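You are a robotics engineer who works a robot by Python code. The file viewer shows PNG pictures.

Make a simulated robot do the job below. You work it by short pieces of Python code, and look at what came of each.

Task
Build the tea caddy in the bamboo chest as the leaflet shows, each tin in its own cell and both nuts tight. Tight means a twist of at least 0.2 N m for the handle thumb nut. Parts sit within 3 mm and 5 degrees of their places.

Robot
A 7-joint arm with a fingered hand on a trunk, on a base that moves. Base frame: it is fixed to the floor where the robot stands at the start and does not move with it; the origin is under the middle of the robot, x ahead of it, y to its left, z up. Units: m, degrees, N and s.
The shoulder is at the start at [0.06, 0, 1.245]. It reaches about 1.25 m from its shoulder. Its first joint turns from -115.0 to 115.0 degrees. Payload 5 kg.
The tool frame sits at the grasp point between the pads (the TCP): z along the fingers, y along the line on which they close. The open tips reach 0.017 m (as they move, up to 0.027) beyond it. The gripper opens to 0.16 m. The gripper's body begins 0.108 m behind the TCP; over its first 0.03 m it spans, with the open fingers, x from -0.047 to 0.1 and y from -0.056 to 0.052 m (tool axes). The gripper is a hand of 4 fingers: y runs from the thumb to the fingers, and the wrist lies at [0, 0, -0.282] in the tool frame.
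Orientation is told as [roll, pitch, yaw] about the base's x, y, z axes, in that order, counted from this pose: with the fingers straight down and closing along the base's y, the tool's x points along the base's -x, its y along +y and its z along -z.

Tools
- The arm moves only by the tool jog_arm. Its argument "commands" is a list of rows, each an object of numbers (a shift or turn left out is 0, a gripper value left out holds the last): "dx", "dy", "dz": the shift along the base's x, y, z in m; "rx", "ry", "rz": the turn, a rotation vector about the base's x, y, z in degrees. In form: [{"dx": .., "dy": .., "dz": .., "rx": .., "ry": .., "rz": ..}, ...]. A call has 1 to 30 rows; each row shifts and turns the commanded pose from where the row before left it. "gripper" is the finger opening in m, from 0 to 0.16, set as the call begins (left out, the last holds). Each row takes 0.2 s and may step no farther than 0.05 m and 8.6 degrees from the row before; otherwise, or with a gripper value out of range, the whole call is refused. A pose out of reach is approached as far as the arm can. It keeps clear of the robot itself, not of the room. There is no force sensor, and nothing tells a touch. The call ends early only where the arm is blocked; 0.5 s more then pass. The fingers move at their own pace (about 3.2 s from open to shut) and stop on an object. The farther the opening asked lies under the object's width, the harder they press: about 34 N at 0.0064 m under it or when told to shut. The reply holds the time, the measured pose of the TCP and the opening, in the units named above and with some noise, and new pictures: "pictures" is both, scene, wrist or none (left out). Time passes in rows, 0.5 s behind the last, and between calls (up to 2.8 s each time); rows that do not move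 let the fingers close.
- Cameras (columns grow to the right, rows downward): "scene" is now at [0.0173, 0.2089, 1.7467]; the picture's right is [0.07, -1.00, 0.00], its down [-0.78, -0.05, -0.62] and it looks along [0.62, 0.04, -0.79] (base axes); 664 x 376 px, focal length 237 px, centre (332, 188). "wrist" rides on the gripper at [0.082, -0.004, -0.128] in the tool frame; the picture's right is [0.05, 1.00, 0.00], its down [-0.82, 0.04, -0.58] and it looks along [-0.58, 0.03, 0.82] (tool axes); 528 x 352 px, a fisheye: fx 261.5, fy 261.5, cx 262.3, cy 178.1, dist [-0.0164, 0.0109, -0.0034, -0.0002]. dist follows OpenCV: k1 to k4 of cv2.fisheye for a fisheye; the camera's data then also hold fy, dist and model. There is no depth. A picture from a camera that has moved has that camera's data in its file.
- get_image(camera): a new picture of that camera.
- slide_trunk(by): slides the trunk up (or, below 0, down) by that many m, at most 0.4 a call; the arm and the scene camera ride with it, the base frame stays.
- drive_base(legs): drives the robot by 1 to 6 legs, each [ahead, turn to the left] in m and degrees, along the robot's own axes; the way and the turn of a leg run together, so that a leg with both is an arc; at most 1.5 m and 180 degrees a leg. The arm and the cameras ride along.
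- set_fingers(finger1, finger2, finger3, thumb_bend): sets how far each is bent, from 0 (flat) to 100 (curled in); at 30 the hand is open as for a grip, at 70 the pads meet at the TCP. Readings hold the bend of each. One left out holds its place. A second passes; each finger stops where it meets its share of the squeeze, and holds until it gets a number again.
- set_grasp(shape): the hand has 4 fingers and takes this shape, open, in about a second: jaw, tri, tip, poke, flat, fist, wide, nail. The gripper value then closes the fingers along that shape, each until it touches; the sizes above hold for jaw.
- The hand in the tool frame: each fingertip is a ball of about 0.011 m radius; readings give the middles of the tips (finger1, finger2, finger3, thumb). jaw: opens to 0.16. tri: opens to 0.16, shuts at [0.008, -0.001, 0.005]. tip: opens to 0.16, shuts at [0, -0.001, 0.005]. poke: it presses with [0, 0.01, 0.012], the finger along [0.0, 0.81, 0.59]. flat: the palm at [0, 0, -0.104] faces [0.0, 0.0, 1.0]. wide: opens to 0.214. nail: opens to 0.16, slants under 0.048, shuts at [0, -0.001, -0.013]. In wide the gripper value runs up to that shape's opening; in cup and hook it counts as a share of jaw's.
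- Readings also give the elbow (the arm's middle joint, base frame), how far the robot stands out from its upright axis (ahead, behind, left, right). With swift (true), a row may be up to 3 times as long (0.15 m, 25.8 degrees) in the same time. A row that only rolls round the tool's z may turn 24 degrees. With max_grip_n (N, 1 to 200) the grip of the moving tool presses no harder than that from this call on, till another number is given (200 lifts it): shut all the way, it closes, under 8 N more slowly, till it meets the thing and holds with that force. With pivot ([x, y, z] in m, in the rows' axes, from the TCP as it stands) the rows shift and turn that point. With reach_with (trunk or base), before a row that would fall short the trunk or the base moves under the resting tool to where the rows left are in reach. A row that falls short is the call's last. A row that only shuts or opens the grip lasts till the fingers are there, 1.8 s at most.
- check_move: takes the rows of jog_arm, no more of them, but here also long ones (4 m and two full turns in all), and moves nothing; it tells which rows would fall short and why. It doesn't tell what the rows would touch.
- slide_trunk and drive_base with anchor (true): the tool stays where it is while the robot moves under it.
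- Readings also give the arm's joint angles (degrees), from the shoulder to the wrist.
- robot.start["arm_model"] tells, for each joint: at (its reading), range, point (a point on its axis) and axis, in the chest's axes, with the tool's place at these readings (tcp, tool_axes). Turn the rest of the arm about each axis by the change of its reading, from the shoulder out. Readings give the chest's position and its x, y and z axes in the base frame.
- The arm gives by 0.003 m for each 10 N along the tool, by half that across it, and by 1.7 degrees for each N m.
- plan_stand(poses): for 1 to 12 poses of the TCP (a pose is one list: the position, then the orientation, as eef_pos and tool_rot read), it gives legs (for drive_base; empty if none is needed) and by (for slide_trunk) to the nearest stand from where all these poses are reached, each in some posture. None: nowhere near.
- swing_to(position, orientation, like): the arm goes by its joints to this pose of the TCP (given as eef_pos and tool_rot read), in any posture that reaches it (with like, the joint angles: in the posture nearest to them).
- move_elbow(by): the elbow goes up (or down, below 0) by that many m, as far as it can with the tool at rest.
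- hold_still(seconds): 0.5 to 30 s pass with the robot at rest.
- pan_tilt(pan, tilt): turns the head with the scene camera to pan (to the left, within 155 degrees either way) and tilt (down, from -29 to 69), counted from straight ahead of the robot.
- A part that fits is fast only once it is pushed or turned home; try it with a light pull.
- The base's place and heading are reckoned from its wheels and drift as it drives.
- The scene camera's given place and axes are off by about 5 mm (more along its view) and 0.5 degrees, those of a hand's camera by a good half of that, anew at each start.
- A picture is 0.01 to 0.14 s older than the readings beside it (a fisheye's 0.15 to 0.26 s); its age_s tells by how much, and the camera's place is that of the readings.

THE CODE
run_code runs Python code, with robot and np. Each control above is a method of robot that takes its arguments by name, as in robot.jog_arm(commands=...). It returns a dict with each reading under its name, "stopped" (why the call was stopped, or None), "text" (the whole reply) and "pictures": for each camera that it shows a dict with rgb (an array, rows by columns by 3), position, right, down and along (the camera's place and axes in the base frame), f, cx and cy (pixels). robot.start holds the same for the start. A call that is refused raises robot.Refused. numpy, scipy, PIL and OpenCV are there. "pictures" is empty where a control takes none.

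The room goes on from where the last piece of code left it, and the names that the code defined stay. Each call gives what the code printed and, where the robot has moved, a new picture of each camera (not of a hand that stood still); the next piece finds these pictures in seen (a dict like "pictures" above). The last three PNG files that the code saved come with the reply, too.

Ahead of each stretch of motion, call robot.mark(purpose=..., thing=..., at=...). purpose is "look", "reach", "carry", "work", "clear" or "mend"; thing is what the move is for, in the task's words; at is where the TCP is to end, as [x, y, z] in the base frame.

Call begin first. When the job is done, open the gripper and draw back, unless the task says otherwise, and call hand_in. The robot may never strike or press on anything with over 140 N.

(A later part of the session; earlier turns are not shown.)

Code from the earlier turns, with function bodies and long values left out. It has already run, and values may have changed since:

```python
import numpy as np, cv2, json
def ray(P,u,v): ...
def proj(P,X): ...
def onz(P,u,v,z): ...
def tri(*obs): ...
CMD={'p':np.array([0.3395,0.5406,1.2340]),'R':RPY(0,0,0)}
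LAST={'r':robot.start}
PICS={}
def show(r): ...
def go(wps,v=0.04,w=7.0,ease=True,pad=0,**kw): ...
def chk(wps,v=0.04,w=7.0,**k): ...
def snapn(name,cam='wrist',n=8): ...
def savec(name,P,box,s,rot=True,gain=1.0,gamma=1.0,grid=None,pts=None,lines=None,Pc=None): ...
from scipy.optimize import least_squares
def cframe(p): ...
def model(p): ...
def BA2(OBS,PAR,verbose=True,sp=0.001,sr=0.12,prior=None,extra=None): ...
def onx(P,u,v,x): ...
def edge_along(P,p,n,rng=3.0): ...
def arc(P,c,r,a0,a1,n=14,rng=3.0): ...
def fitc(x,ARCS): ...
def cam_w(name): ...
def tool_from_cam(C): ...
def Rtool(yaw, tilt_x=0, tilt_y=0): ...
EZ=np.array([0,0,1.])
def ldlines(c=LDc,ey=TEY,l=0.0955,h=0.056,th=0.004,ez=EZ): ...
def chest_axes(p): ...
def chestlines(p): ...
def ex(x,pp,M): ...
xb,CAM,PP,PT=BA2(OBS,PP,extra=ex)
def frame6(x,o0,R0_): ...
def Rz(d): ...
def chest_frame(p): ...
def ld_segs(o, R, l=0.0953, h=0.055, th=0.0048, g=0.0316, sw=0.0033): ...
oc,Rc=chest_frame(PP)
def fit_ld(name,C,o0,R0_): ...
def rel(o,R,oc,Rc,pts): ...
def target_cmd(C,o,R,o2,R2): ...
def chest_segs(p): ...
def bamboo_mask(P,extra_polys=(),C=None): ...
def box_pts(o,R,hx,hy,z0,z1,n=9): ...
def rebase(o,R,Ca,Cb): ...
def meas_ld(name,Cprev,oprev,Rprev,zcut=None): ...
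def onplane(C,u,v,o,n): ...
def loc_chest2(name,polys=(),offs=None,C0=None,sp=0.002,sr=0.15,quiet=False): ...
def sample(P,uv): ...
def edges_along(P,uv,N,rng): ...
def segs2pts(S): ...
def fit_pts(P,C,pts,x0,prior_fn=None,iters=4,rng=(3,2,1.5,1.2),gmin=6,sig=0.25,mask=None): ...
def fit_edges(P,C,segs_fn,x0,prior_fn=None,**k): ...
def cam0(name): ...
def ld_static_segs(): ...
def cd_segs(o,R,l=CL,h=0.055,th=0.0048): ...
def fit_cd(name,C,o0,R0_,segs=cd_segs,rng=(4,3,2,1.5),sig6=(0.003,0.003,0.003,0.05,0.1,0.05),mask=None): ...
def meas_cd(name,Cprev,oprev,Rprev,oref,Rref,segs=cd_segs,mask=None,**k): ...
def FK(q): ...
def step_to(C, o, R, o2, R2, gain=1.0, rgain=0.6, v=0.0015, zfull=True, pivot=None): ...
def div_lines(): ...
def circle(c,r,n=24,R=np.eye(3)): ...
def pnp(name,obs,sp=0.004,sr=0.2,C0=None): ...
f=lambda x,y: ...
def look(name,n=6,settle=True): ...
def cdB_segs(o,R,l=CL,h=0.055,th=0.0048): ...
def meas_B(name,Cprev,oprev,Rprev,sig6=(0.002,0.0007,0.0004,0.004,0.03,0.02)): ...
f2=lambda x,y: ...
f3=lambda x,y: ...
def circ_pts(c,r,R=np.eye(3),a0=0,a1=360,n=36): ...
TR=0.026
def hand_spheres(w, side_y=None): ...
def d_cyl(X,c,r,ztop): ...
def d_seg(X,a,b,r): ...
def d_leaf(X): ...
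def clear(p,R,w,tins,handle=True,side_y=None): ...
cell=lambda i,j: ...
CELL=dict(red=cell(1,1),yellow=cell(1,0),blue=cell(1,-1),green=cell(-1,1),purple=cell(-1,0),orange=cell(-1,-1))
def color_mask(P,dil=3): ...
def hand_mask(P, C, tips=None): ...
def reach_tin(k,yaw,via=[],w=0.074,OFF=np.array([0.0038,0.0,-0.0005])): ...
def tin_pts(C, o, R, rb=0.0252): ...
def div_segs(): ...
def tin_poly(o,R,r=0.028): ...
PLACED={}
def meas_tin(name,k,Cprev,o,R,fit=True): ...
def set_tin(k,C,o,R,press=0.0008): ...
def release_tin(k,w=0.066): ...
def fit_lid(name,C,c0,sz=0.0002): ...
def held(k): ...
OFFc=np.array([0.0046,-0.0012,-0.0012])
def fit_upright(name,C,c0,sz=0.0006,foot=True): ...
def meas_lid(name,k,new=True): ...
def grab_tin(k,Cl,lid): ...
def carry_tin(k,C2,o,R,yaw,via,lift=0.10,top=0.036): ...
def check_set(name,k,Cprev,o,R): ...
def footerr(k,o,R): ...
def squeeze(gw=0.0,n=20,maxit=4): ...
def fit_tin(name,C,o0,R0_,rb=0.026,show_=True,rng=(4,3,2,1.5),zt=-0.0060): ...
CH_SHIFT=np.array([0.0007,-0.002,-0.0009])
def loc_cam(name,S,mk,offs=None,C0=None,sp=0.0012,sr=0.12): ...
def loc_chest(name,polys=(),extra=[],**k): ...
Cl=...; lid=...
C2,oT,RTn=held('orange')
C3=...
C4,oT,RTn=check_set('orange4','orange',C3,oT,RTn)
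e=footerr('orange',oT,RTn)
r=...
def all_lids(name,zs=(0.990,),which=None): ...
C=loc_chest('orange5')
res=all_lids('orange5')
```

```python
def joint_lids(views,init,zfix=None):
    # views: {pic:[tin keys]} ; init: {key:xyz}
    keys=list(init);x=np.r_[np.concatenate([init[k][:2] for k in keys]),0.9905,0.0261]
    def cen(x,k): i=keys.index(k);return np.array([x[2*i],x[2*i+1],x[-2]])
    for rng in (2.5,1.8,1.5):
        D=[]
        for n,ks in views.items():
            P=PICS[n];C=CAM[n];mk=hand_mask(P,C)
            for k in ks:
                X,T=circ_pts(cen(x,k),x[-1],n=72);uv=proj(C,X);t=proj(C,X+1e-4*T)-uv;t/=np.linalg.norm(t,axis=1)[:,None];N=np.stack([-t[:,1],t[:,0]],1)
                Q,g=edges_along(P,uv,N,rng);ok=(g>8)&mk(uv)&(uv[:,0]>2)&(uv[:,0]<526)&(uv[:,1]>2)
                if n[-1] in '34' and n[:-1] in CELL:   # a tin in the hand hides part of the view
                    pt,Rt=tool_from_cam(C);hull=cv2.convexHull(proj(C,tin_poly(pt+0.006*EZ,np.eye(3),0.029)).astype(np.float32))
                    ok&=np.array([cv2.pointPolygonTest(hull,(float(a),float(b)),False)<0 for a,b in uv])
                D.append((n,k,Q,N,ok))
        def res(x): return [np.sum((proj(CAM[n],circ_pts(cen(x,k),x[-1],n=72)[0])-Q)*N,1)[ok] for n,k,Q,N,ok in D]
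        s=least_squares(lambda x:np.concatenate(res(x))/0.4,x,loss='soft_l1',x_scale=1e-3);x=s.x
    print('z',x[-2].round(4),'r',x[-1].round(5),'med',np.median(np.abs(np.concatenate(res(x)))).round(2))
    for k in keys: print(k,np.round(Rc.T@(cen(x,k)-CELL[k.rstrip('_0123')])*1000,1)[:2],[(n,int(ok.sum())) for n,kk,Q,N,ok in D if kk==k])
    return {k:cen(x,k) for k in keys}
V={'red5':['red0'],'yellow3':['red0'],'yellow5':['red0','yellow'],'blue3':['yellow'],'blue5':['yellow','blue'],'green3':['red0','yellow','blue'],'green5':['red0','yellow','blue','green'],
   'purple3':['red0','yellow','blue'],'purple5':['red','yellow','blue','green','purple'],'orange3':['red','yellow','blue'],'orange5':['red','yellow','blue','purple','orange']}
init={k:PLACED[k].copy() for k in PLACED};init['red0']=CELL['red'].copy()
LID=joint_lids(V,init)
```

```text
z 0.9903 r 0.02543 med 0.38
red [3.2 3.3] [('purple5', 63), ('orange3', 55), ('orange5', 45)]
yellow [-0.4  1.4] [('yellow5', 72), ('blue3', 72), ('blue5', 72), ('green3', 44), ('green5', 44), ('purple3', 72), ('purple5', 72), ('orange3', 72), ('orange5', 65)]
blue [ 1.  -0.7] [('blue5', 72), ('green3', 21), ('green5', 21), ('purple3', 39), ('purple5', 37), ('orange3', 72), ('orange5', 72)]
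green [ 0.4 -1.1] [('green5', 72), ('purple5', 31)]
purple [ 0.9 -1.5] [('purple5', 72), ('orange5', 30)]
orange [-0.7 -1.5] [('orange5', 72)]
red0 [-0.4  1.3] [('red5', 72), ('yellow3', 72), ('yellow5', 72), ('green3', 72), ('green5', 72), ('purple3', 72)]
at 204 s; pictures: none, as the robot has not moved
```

```python
for k_ in PLACED: PLACED[k_]=LID[k_].copy()
ft=np.array(LAST['r']['fingertips']);print(ft)
Rp=Rtool(-90,0)
dirp=PLACED['red']-CELL['red'];dirp[2]=0;dirp/=np.linalg.norm(dirp)
tip0=PLACED['red']+dirp*(0.0362+0.006);tip0[2]=0.970
pp=tip0-Rp@ft[2]
X,rr=hand_spheres(0.065);print('clearance',clear(pp,Rp,0.062,PLACED,True),pp)
robot.mark(purpose='mend',thing='red tin',at=list(map(float,pp-OFFc)))
go([(np.array([0.69,0.02,1.05]),Rtool(-165,0)),(pp-OFFc+0.06*EZ,Rp),(pp-OFFc+0.03*EZ,Rp)],v=0.03,w=8)
look('fix1');C=loc_chest('fix1');pt,Rt=tool_from_cam(C);ft=np.array(LAST['r']['fingertips'])
print('finger3 - wanted',(pt+Rt@ft[2]-tip0)*1000)
res=all_lids('fix1')
savec('a.png',PICS['fix1'],(100,60,420,330),4,rot=False,gain=1.3,lines=[circle(c,0.0255,36) for c in res.values()]+chestlines(PP),Pc=C)
```

```text
[[ 0.0302  0.0382  0.0064]
 [-0.0003  0.0448  0.0057]
 [-0.0296  0.0378  0.0063]
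 [-0.0001 -0.0412  0.0036]]
clearance (8, 'red') [0.7236 0.1272 0.9763]
t 208.7 pos [0.7192, 0.1302, 1.008] rot [-0.4, 0.2, -89.7] w 0.0691 | err mm [0.2 1.8 0.5] | q [-9.8, 37.9, 1.7, 101.7, -1.2, 40.6, 11.8] | stopped None
fix1 n 21 med 0.25 | cam shift mm [-0.8   1.2  -0.71] deg [0.06 0.01 0.07] sd [0.43 0.29 0.57]
finger3 - wanted [-0.3368  0.4248 29.8092]
red 0.99 [2.8 3.2] n 56 res 0.72
yellow 0.99 [-0.7  1.5] n 60 res 0.34
green 0.99 [-0.4 -1.1] n 36 res 0.4
purple 0.99 [ 0.9 -0.7] n 60 res 0.3
at 209 s; pictures: scene, wrist, a.png
```

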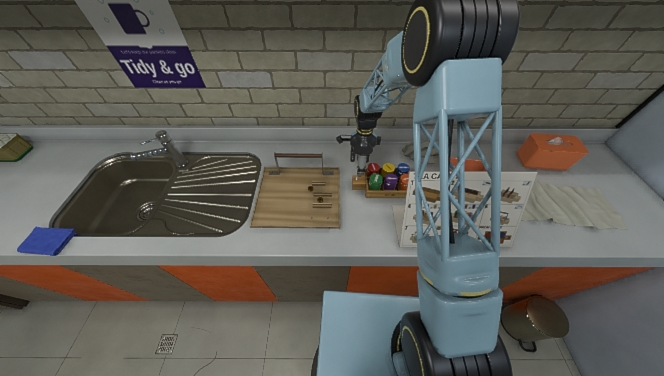

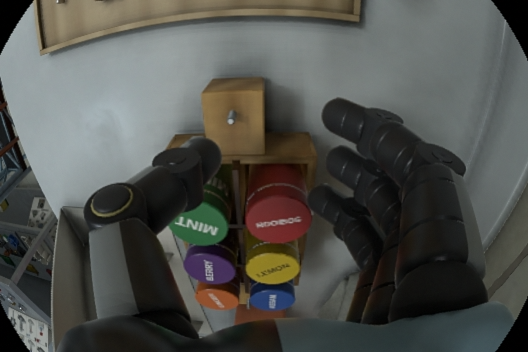

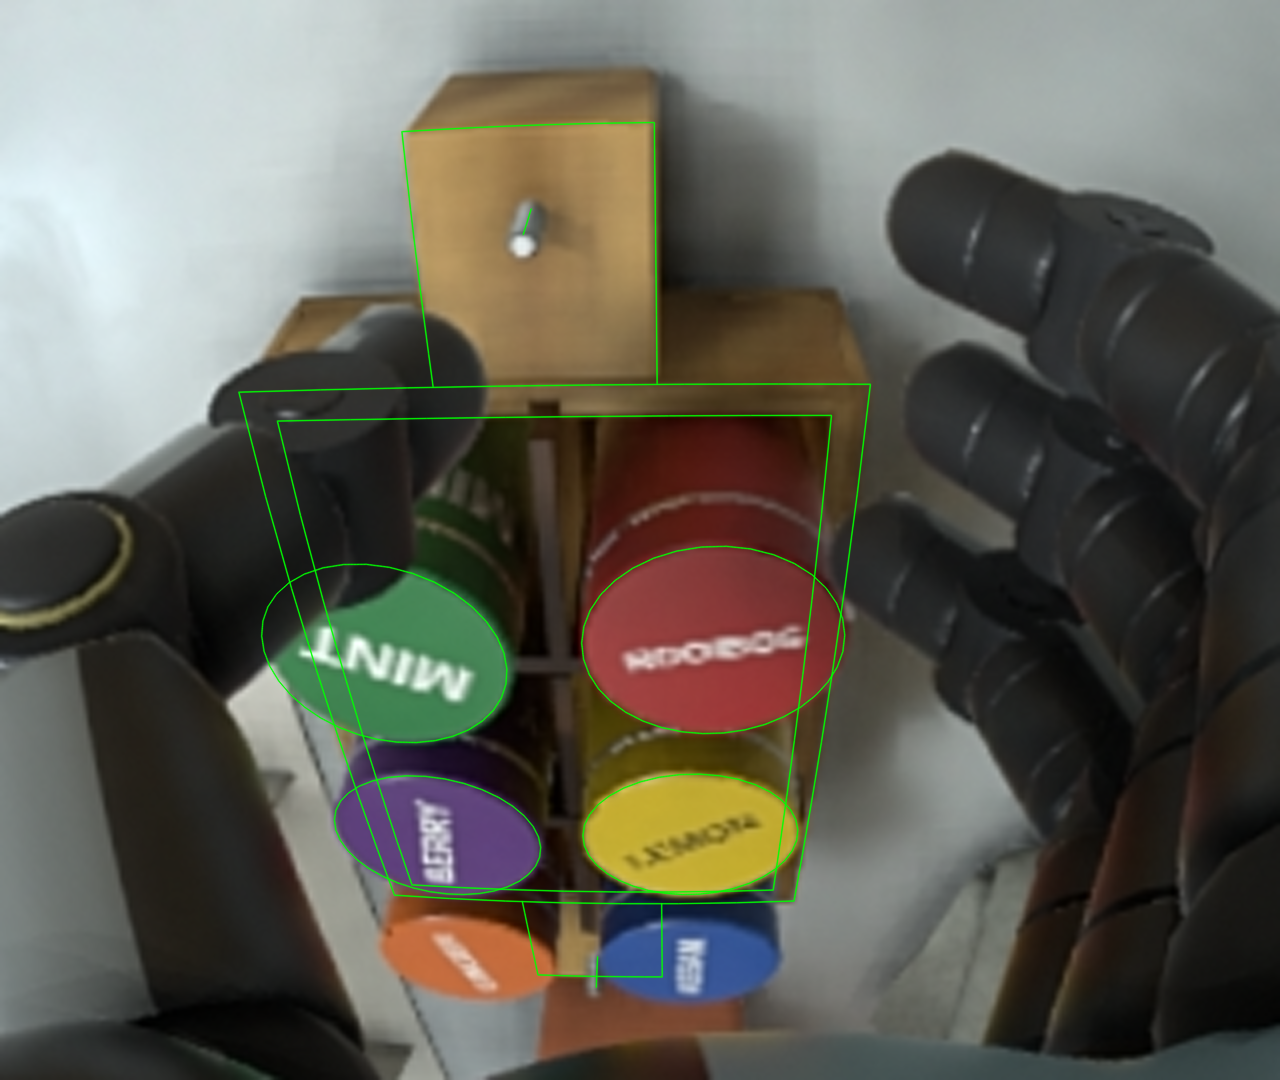

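```python
def lids_rel(name,which):
    # lid places with the fitted lid height and radius
    C=CAM[name];out={}
    for q in which:
        c0=PLACED[q].copy();c0[2]=0.9903;mk=hand_mask(PICS[name],C);best=None
        for off in [(0,0),(0.0015,0),(-0.0015,0),(0,0.0015),(0,-0.0015)]:
            x,sd,r=fit_pts(PICS[name],C,lambda x:circ_pts(c0+np.r_[x,0],0.02545,n=72),off,None,rng=(2.5,1.8,1.5),mask=mk,gmin=6)
            sc=-np.nansum(np.maximum(0.8-np.abs(r),0))
            if best is None or sc<best[0]: best=(sc,x,np.isfinite(r).sum())
        out[q]=c0+np.r_[best[1],0];print(q,np.round(Rc.T@(out[q]-CELL[q])*1000,1)[:2],'n',best[2],round(best[0],1))
    return out
lids_rel('fix1',['red','yellow','purple'])
p1=CMD['p']-0.030*EZ+np.array([0.0003,-0.0004,0])
go([(p1,None)],v=0.012)
robot.mark(purpose='mend',thing='red tin',at=list(map(float,p1-dirp*0.0102)))
go([(p1-dirp*0.004,None),(p1-dirp*0.0102,None)],v=0.0018,ease=False)
PLACED['red']=CELL['red'].copy()
look('fix2');C=loc_chest('fix2');res=lids_rel('fix2',['red','yellow','purple'])
savec('a.png',PICS['fix2'],(100,60,420,330),4,rot=False,gain=1.3,lines=[circle(c,0.0255,36) for c in res.values()]+chestlines(PP),Pc=C)
```

```text
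red [3.  3.2] n 70 -28.6
yellow [-0.7  2. ] n 72 -27.9
purple [ 1. -0.] n 72 -28.0
t 210.2 pos [0.7177, 0.1293, 0.9785] rot [-0.3, 0.2, -89.8] w 0.0691 | err mm [-1.6  1.3  1. ] | q [-9.8, 40.3, 1.6, 102.0, -1.3, 37.9, 11.9] | stopped None
t 211.7 pos [0.713, 0.1219, 0.9772] rot [-0.3, 0.2, -89.8] w 0.0691 | err mm [ 0.3  1.6 -0.3] | q [-9.3, 39.7, 1.6, 103.3, -1.3, 37.2, 11.3] | stopped None
fix2 n 14 med 0.16 | cam shift mm [0.16 0.79 0.3 ] deg [0.03 0.01 0.  ] sd [0.4  0.36 0.62]
red [-0.5  0.4] n 72 -24.0
yellow [-0.9  2.6] n 72 -28.1
purple [ 1.1 -0. ] n 61 -17.9
at 212 s; pictures: scene, wrist, a.png
```

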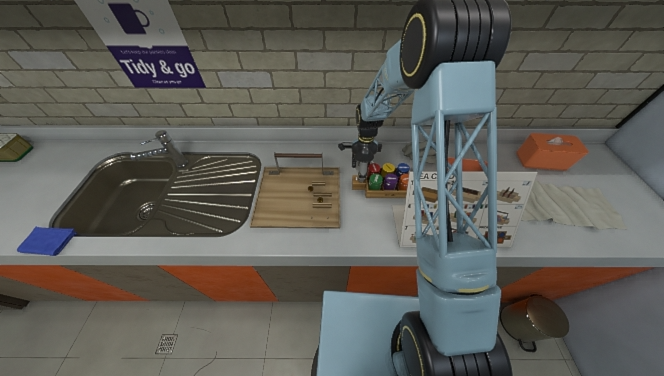

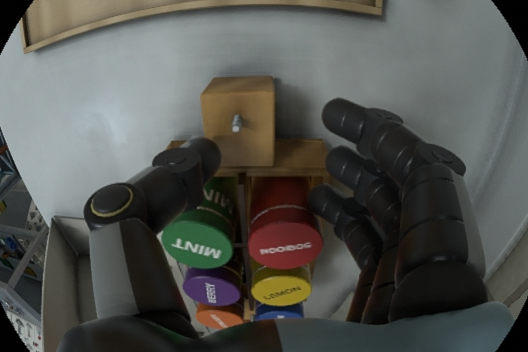

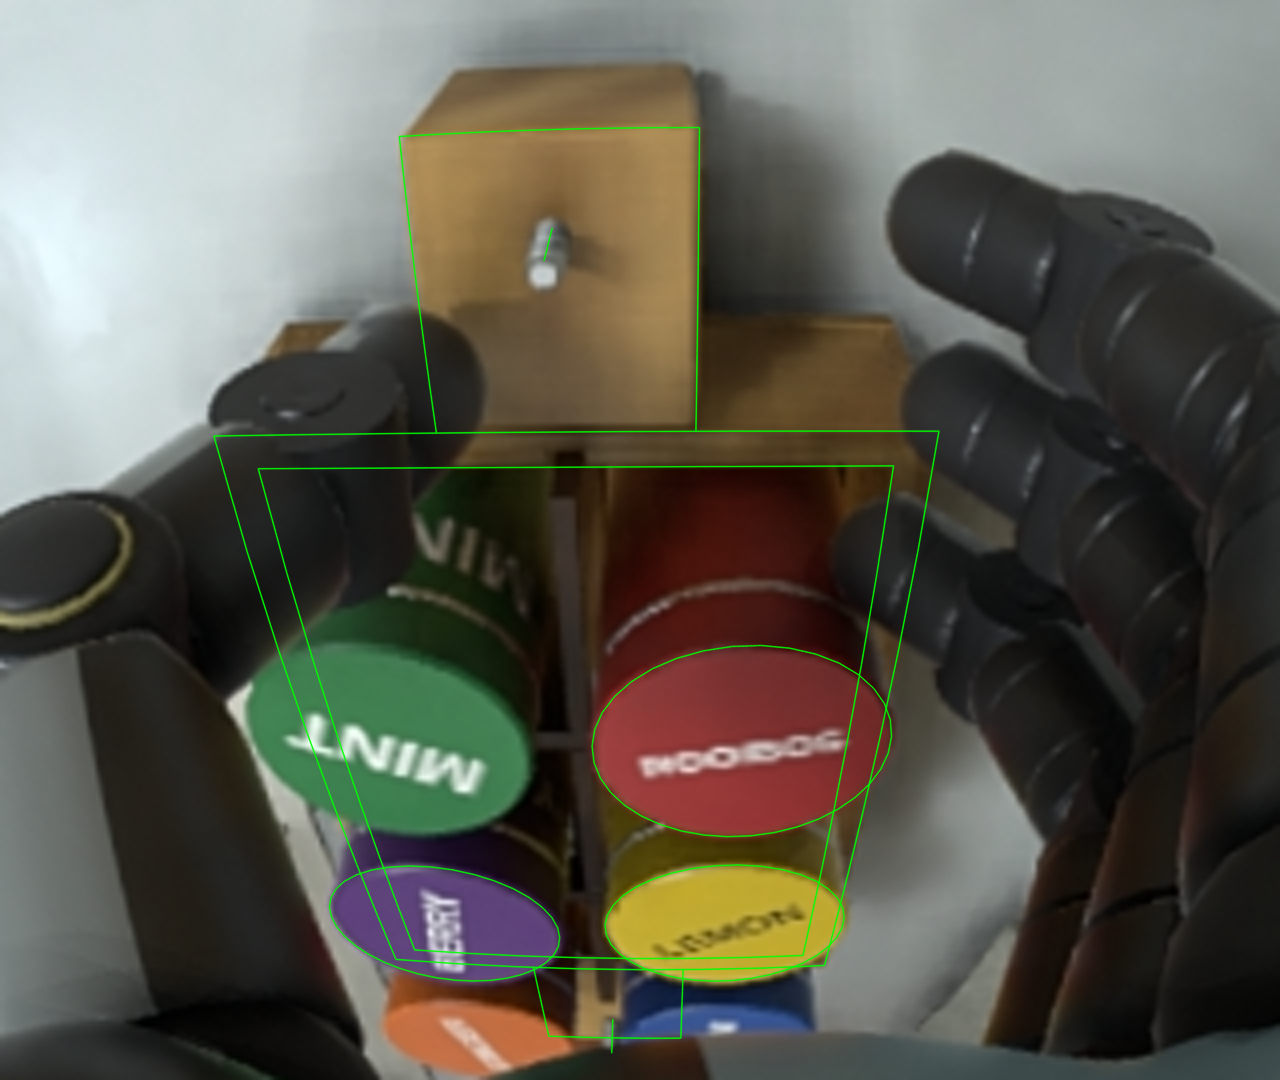

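```python
PLACED['red']=CELL['red']+np.array([0,0,0.0013])
savec('a.png',PICS['blue1'],(240,0,528,130),5,rot=False,gain=1.5)
savec('b.png',PICS['B2'],(420,70,528,200),9,rot=False,gain=1.5)
savec('c.png',PICS['tray1'],(205,215,385,305),8,rot=True,gain=1.4)
```

```text
at 212 s; pictures: a.png, b.png, c.png
```

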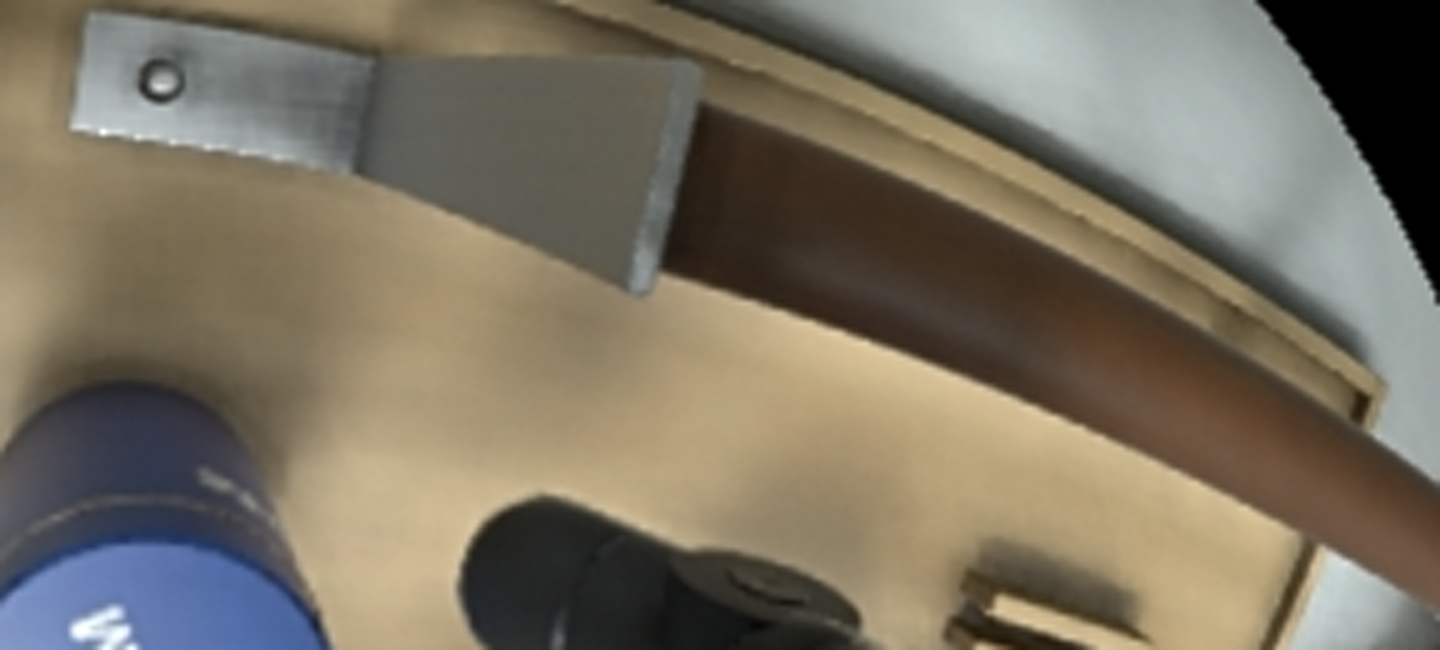

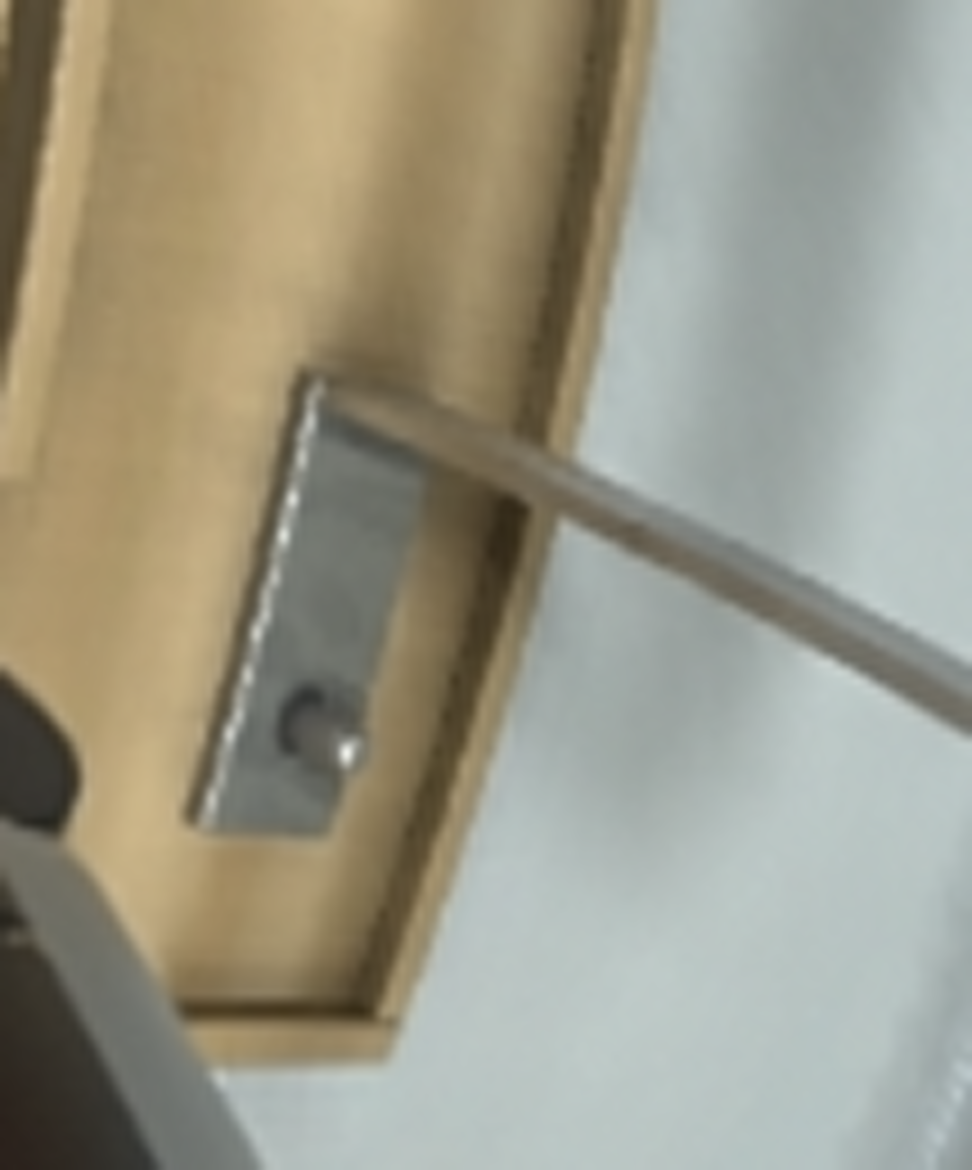

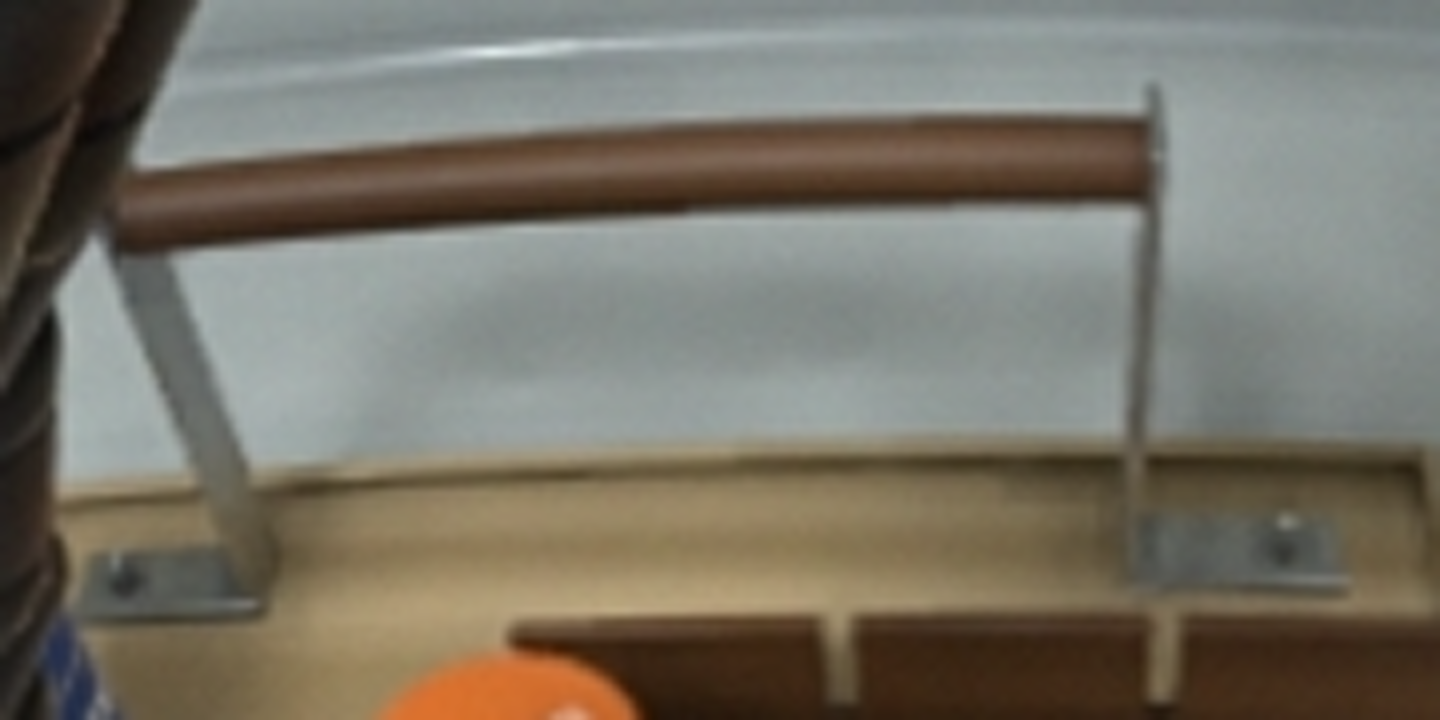

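```python
p0=CMD['p'].copy()
p1=p0+0.006*dirp
p2=p1+np.array([0.002,0.004,0.035])
p3=np.array([0.722,0.150,1.075])
robot.mark(purpose='clear',thing='red tin',at=p3.tolist())
r=go([(p1,None)],v=0.006,ease=False)
r=go([(p2,None),(p3,None)],v=0.03)
show(r)
look('fix3')
savec('a.png',PICS['fix3'],(100,0,440,300),3)
```

```text
t 212.7 pos [0.7164, 0.1274, 0.9784] rot [-0.4, 0.2, -89.8] w 0.0691 | err mm [-0.2  2.6  0.9] | q [-9.6, 40.1, 1.6, 102.5, -1.3, 37.7, 11.7] | stopped None
t 214.1 pos [0.7216, 0.1508, 1.078] rot [-0.3, 0.2, -89.8] w 0.0691 | err mm [-0.4  0.8  3. ] | q [-11.4, 33.4, 1.8, 99.2, -1.0, 47.5, 13.4] | stopped None
t 214.1 pos [0.7216, 0.1508, 1.078] rot [-0.3, 0.2, -89.8] w 0.0691 | err mm [-0.4  0.8  3. ] | q [-11.4, 33.4, 1.8, 99.2, -1.0, 47.5, 13.4] | stopped None
at 215 s; pictures: scene, wrist, a.png
```

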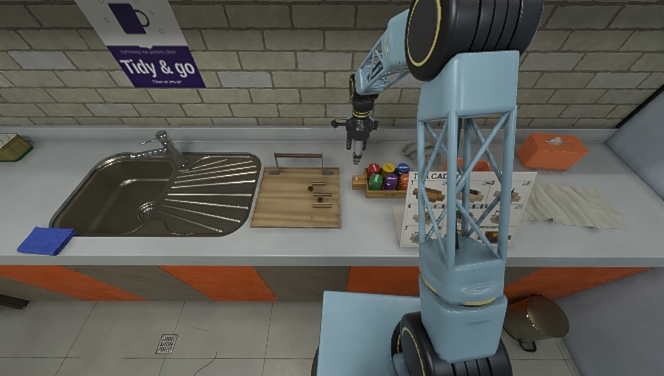

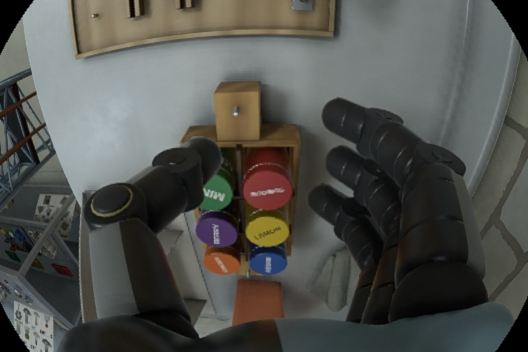

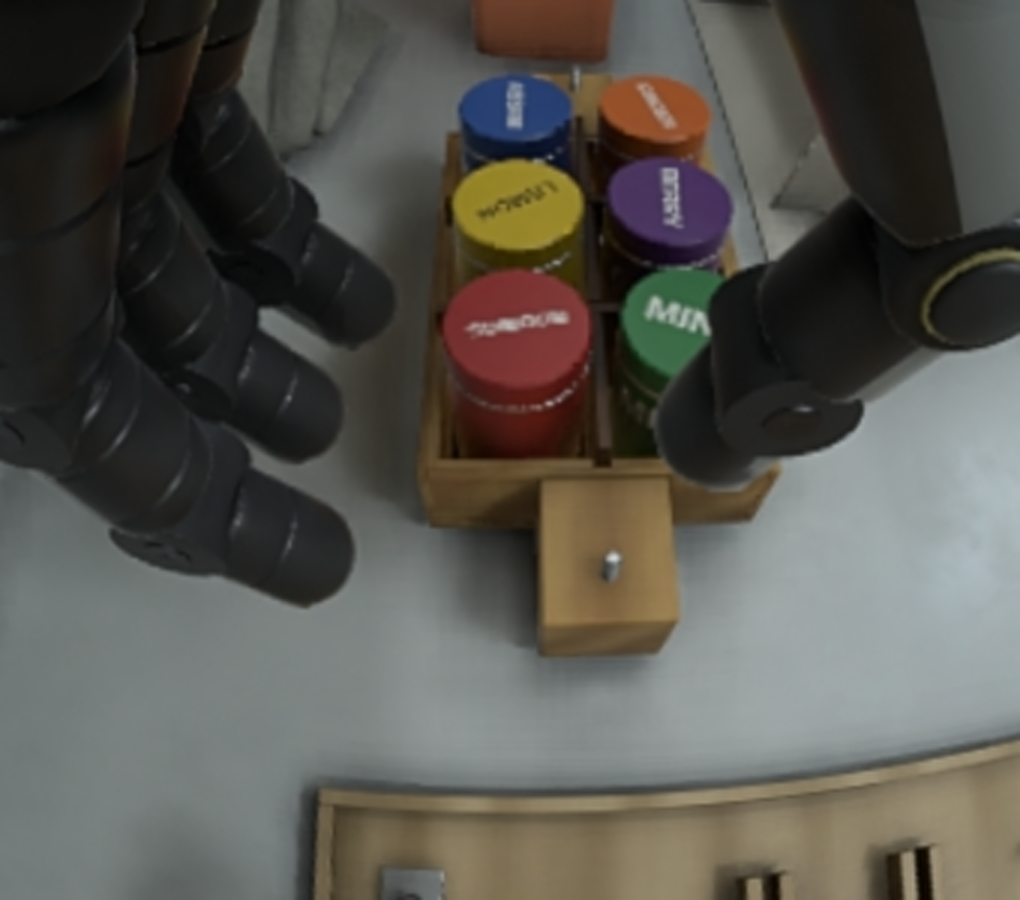

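```python
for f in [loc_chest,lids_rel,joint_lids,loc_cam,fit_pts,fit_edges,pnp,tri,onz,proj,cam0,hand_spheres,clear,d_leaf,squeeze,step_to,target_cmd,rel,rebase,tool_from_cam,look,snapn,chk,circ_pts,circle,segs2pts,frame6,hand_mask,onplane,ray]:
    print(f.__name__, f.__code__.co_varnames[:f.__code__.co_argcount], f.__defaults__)
try:
    print(loc_chest('fix3',[]))
except Exception as e:
    print('err',e)
print(lids_rel('fix3',['red','yellow','purple','blue','orange']))
print(CH_SHIFT)
```

```text
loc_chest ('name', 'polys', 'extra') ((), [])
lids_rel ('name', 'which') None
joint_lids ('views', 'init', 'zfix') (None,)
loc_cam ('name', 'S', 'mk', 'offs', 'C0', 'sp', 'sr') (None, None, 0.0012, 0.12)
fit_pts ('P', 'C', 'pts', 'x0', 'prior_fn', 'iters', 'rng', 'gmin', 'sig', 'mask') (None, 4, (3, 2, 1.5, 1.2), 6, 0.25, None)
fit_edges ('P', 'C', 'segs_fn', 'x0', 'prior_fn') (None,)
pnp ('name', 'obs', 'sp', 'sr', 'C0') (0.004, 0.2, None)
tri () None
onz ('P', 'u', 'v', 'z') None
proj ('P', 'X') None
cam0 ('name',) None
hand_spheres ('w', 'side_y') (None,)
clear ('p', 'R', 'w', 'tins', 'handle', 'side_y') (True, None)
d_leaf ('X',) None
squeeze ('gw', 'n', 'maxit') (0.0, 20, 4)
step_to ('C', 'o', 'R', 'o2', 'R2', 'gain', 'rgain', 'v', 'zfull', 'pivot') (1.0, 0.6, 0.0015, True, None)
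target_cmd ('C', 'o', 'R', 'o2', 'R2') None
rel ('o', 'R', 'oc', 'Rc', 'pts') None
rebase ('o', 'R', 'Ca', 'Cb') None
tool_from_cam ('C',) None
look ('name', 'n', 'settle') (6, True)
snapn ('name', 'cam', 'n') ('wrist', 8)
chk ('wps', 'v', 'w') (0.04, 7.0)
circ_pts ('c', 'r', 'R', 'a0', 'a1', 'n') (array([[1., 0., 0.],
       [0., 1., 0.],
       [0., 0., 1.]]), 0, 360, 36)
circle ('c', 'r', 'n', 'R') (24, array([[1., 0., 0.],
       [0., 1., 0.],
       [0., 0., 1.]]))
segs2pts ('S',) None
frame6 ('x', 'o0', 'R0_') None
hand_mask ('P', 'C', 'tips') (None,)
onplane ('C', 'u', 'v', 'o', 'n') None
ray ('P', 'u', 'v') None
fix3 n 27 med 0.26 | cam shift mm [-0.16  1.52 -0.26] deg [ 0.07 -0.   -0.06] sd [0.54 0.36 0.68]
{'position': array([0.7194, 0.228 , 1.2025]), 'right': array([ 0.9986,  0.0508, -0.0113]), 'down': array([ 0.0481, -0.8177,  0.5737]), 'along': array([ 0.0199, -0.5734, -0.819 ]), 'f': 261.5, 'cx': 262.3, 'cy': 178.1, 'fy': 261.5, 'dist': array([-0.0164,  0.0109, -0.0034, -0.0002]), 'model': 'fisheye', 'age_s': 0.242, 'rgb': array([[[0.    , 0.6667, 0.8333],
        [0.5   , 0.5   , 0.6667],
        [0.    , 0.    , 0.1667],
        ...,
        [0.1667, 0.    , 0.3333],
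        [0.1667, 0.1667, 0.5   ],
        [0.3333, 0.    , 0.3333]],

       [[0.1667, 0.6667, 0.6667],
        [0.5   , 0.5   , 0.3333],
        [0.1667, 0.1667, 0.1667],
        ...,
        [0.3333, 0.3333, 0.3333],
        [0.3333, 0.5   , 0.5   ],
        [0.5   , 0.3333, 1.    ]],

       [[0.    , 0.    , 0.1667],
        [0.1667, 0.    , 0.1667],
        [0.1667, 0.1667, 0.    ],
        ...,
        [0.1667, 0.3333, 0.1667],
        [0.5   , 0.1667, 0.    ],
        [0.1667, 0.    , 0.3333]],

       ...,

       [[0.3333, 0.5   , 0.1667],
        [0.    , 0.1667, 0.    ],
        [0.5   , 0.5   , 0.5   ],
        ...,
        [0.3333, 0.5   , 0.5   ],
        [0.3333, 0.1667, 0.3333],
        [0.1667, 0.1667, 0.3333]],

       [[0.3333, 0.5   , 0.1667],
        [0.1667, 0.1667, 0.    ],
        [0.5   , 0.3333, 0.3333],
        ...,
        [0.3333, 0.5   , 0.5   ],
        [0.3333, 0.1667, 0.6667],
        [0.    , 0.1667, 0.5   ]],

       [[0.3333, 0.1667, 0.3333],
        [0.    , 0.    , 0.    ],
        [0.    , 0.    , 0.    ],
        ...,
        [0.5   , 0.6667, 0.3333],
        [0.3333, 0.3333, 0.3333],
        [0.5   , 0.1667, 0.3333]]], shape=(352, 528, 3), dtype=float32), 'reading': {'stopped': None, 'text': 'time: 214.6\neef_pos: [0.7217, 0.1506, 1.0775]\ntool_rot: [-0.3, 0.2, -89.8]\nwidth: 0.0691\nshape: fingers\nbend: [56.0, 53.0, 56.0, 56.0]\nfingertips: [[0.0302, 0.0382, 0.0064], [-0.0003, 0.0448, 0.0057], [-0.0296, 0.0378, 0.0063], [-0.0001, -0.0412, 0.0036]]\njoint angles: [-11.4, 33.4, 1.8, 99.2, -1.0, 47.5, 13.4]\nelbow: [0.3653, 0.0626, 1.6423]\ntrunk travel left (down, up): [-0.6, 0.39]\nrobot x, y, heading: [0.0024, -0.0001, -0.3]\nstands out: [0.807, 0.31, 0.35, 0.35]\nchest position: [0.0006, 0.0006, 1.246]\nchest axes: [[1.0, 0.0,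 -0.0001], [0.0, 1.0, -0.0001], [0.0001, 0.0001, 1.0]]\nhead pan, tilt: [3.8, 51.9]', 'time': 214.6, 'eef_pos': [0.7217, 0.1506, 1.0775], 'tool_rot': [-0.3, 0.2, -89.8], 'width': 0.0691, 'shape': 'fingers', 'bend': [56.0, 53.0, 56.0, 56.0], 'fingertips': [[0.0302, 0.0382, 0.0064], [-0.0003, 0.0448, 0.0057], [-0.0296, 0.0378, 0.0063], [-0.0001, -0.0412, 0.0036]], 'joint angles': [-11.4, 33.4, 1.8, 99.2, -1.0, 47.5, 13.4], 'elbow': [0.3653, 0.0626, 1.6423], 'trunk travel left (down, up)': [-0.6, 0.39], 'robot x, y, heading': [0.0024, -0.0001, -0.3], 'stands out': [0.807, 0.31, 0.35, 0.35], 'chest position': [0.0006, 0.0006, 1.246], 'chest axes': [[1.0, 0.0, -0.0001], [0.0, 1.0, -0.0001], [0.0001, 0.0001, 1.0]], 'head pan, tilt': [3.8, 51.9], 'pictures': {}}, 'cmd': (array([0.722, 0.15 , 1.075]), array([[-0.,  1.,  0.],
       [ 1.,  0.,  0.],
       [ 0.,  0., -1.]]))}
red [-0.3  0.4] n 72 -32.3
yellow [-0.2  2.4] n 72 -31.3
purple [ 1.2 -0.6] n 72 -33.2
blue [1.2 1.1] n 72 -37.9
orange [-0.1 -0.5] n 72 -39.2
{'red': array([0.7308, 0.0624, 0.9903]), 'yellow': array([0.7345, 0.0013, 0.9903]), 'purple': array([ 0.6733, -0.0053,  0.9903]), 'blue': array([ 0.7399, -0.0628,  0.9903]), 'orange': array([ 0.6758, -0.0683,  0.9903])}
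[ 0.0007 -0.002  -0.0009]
at 215 s; pictures: none, as the robot has not moved
```

```python
savec('a.png',PICS['blue1'],(240,0,528,130),5,rot=False,gain=1.3)
savec('b.png',PICS['B2'],(420,70,528,200),9,rot=False,gain=1.3)
savec('c.png',PICS['tray1'],(205,215,385,305),8,gain=1.3)
hl=np.array([0.741,0.532,0.908]);hr=np.array([0.756,0.254,0.908])
for n in PICS:
    P=PICS[n]
    if 'dist' not in P or P.get('model')!='fisheye': continue
    try:
        C=cam0(n)
        print(n,np.round(C['position'],3),np.round(proj(C,hl)),np.round(proj(C,hr)))
    except Exception as e: print(n,'err',e)
```

```text
W0 [0.263 0.532 1.362] [255. 229.] [152. 226.]
tray1 [0.437 0.302 1.265] [373. 230.] [227. 234.]
chest1 [0.403 0.021 1.257] [466. 217.] [369. 225.]
leaf1 [ 0.339 -0.151  1.243] [492. 222.] [422. 231.]
leaf2 [ 0.351 -0.31   1.229] [521. 214.] [469. 222.]
ld1 [0.675 0.409 1.188] [341. -77.] [318. 155.]
ld2 [0.646 0.41  1.104] [ 346. -101.] [313. 188.]
ld3 [0.65  0.411 1.077] [ 359. -113.] [318. 207.]
ld4 [0.647 0.41  1.147] [323. -87.] [299. 167.]
ld5 [0.662 0.088 1.148] [ 323. -230.] [ 327. -118.]
ld6 [0.669 0.087 1.122] [ 331. -239.] [ 341. -132.]
ld7 [0.669 0.092 1.118] [ 336. -239.] [ 346. -130.]
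ld8 [0.67  0.089 1.114] [ 334. -239.] [ 345. -132.]
ld9 [0.67  0.097 1.106] [ 342. -245.] [ 354. -140.]
ld10 [0.668 0.097 1.074] [ 353. -249.] [ 375. -152.]
ld11 [0.669 0.096 1.122] [ 338. -242.] [ 346. -134.]
A1 [0.601 0.377 1.11 ] [ 414. -102.] [374. 165.]
A2 [0.602 0.376 1.083] [ 431. -110.] [385. 179.]
A3 [ 0.803 -0.005  1.15 ] [-72. 118.] [10. 84.]
A4 [ 0.797 -0.009  1.14 ] [-76. 112.] [ 5. 79.]
A5 [ 0.798 -0.006  1.139] [-74. 114.] [ 7. 80.]
A6 [ 0.798 -0.004  1.127] [-79. 117.] [ 0. 84.]
A7 [ 0.798 -0.004  1.117] [-83. 120.] [-6. 86.]
A8 [ 0.799 -0.005  1.082] [-95. 131.] [-27. 100.]
A9 [ 0.799 -0.006  1.139] [-75. 115.] [ 6. 81.]
B1 [0.555 0.307 1.122] [447. -95.] [434. 141.]
B1b [0.555 0.308 1.122] [447. -94.] [434. 141.]
B2 [0.554 0.306 1.092] [ 462. -103.] [452. 150.]
B3 [0.727 0.048 1.154] [-48.  81.] [59. 36.]
B4 [0.728 0.05  1.149] [-54.  81.] [53. 35.]
B5 [0.73  0.05  1.137] [-62.  78.] [45. 33.]
B6 [0.73  0.051 1.129] [-65.  81.] [40. 34.]
B7 [0.729 0.051 1.113] [-72.  83.] [29. 34.]
red1 [0.538 0.36  1.142] [ 384. -162.] [474.  67.]
red2 [0.538 0.36  1.11 ] [ 397. -175.] [493.  75.]
red3 [0.756 0.141 1.174] [ 123. -190.] [211. -77.]
red4 [0.754 0.143 1.109] [ 105. -210.] [ 199. -104.]
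red5 [0.754 0.143 1.152] [ 117. -199.] [208. -86.]
yellow1 [0.561 0.515 1.142] [431. -32.] [450. 185.]
yellow2 [0.56  0.515 1.111] [451. -34.] [462. 199.]
yellow3 [0.757 0.075 1.172] [ 111. -202.] [ 184. -120.]
yellow1b [0.559 0.515 1.142] [432. -33.] [451. 184.]
yellow4 [0.758 0.079 1.11 ] [  93. -214.] [ 164. -146.]
yellow5 [0.758 0.079 1.153] [ 105. -206.] [ 178. -126.]
blue1 [0.738 0.546 1.142] [273.  16.] [493.  90.]
blue2 [0.738 0.543 1.11 ] [272.  16.] [509.  97.]
blue3 [0.762 0.017 1.174] [ 104. -207.] [ 164. -146.]
blue4 [0.761 0.014 1.111] [  87. -216.] [ 141. -173.]
blue5 [0.761 0.014 1.154] [  97. -210.] [ 155. -154.]
green1 [0.657 0.548 1.143] [294. -66.] [512.  35.]
green2 [0.659 0.547 1.113] [298. -75.] [528.  41.]
green3 [0.742 0.03  1.178] [ 17. 188.] [ 88. 106.]
green4 [0.745 0.032 1.11 ] [ -4. 213.] [ 55. 131.]
green5 [0.746 0.033 1.153] [  9. 197.] [ 77. 113.]
purple1 [0.575 0.486 1.145] [117. -76.] [ 358. -187.]
purple2 [0.572 0.486 1.111] [ 97. -86.] [ 366. -202.]
purple3 [ 0.737 -0.049  1.176] [ 49. 244.] [ 85. 171.]
purple4 [ 0.74  -0.047  1.109] [ 35. 270.] [ 62. 203.]
purple5 [ 0.74  -0.046  1.154] [ 44. 253.] [ 77. 181.]
orange1 [0.704 0.377 1.142] [97. 64.] [364. -69.]
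orange2 [0.705 0.377 1.113] [81. 72.] [378. -77.]
orange3 [ 0.741 -0.109  1.176] [ 47. 254.] [ 76. 194.]
orange4 [ 0.745 -0.108  1.11 ] [ 34. 278.] [ 53. 224.]
orange4b [ 0.745 -0.108  1.11 ] [ 33. 278.] [ 53. 224.]
orange5 [ 0.745 -0.107  1.164] [ 42. 260.] [ 69. 200.]
fix1 [0.716 0.208 1.136] [ 305. -217.] [317. -28.]
fix2 [0.708 0.2   1.105] [ 317. -230.] [337. -42.]
fix3 [0.719 0.228 1.204] [ 298. -182.] [302.  -1.]
at 215 s; pictures: a.png, b.png, c.png
```

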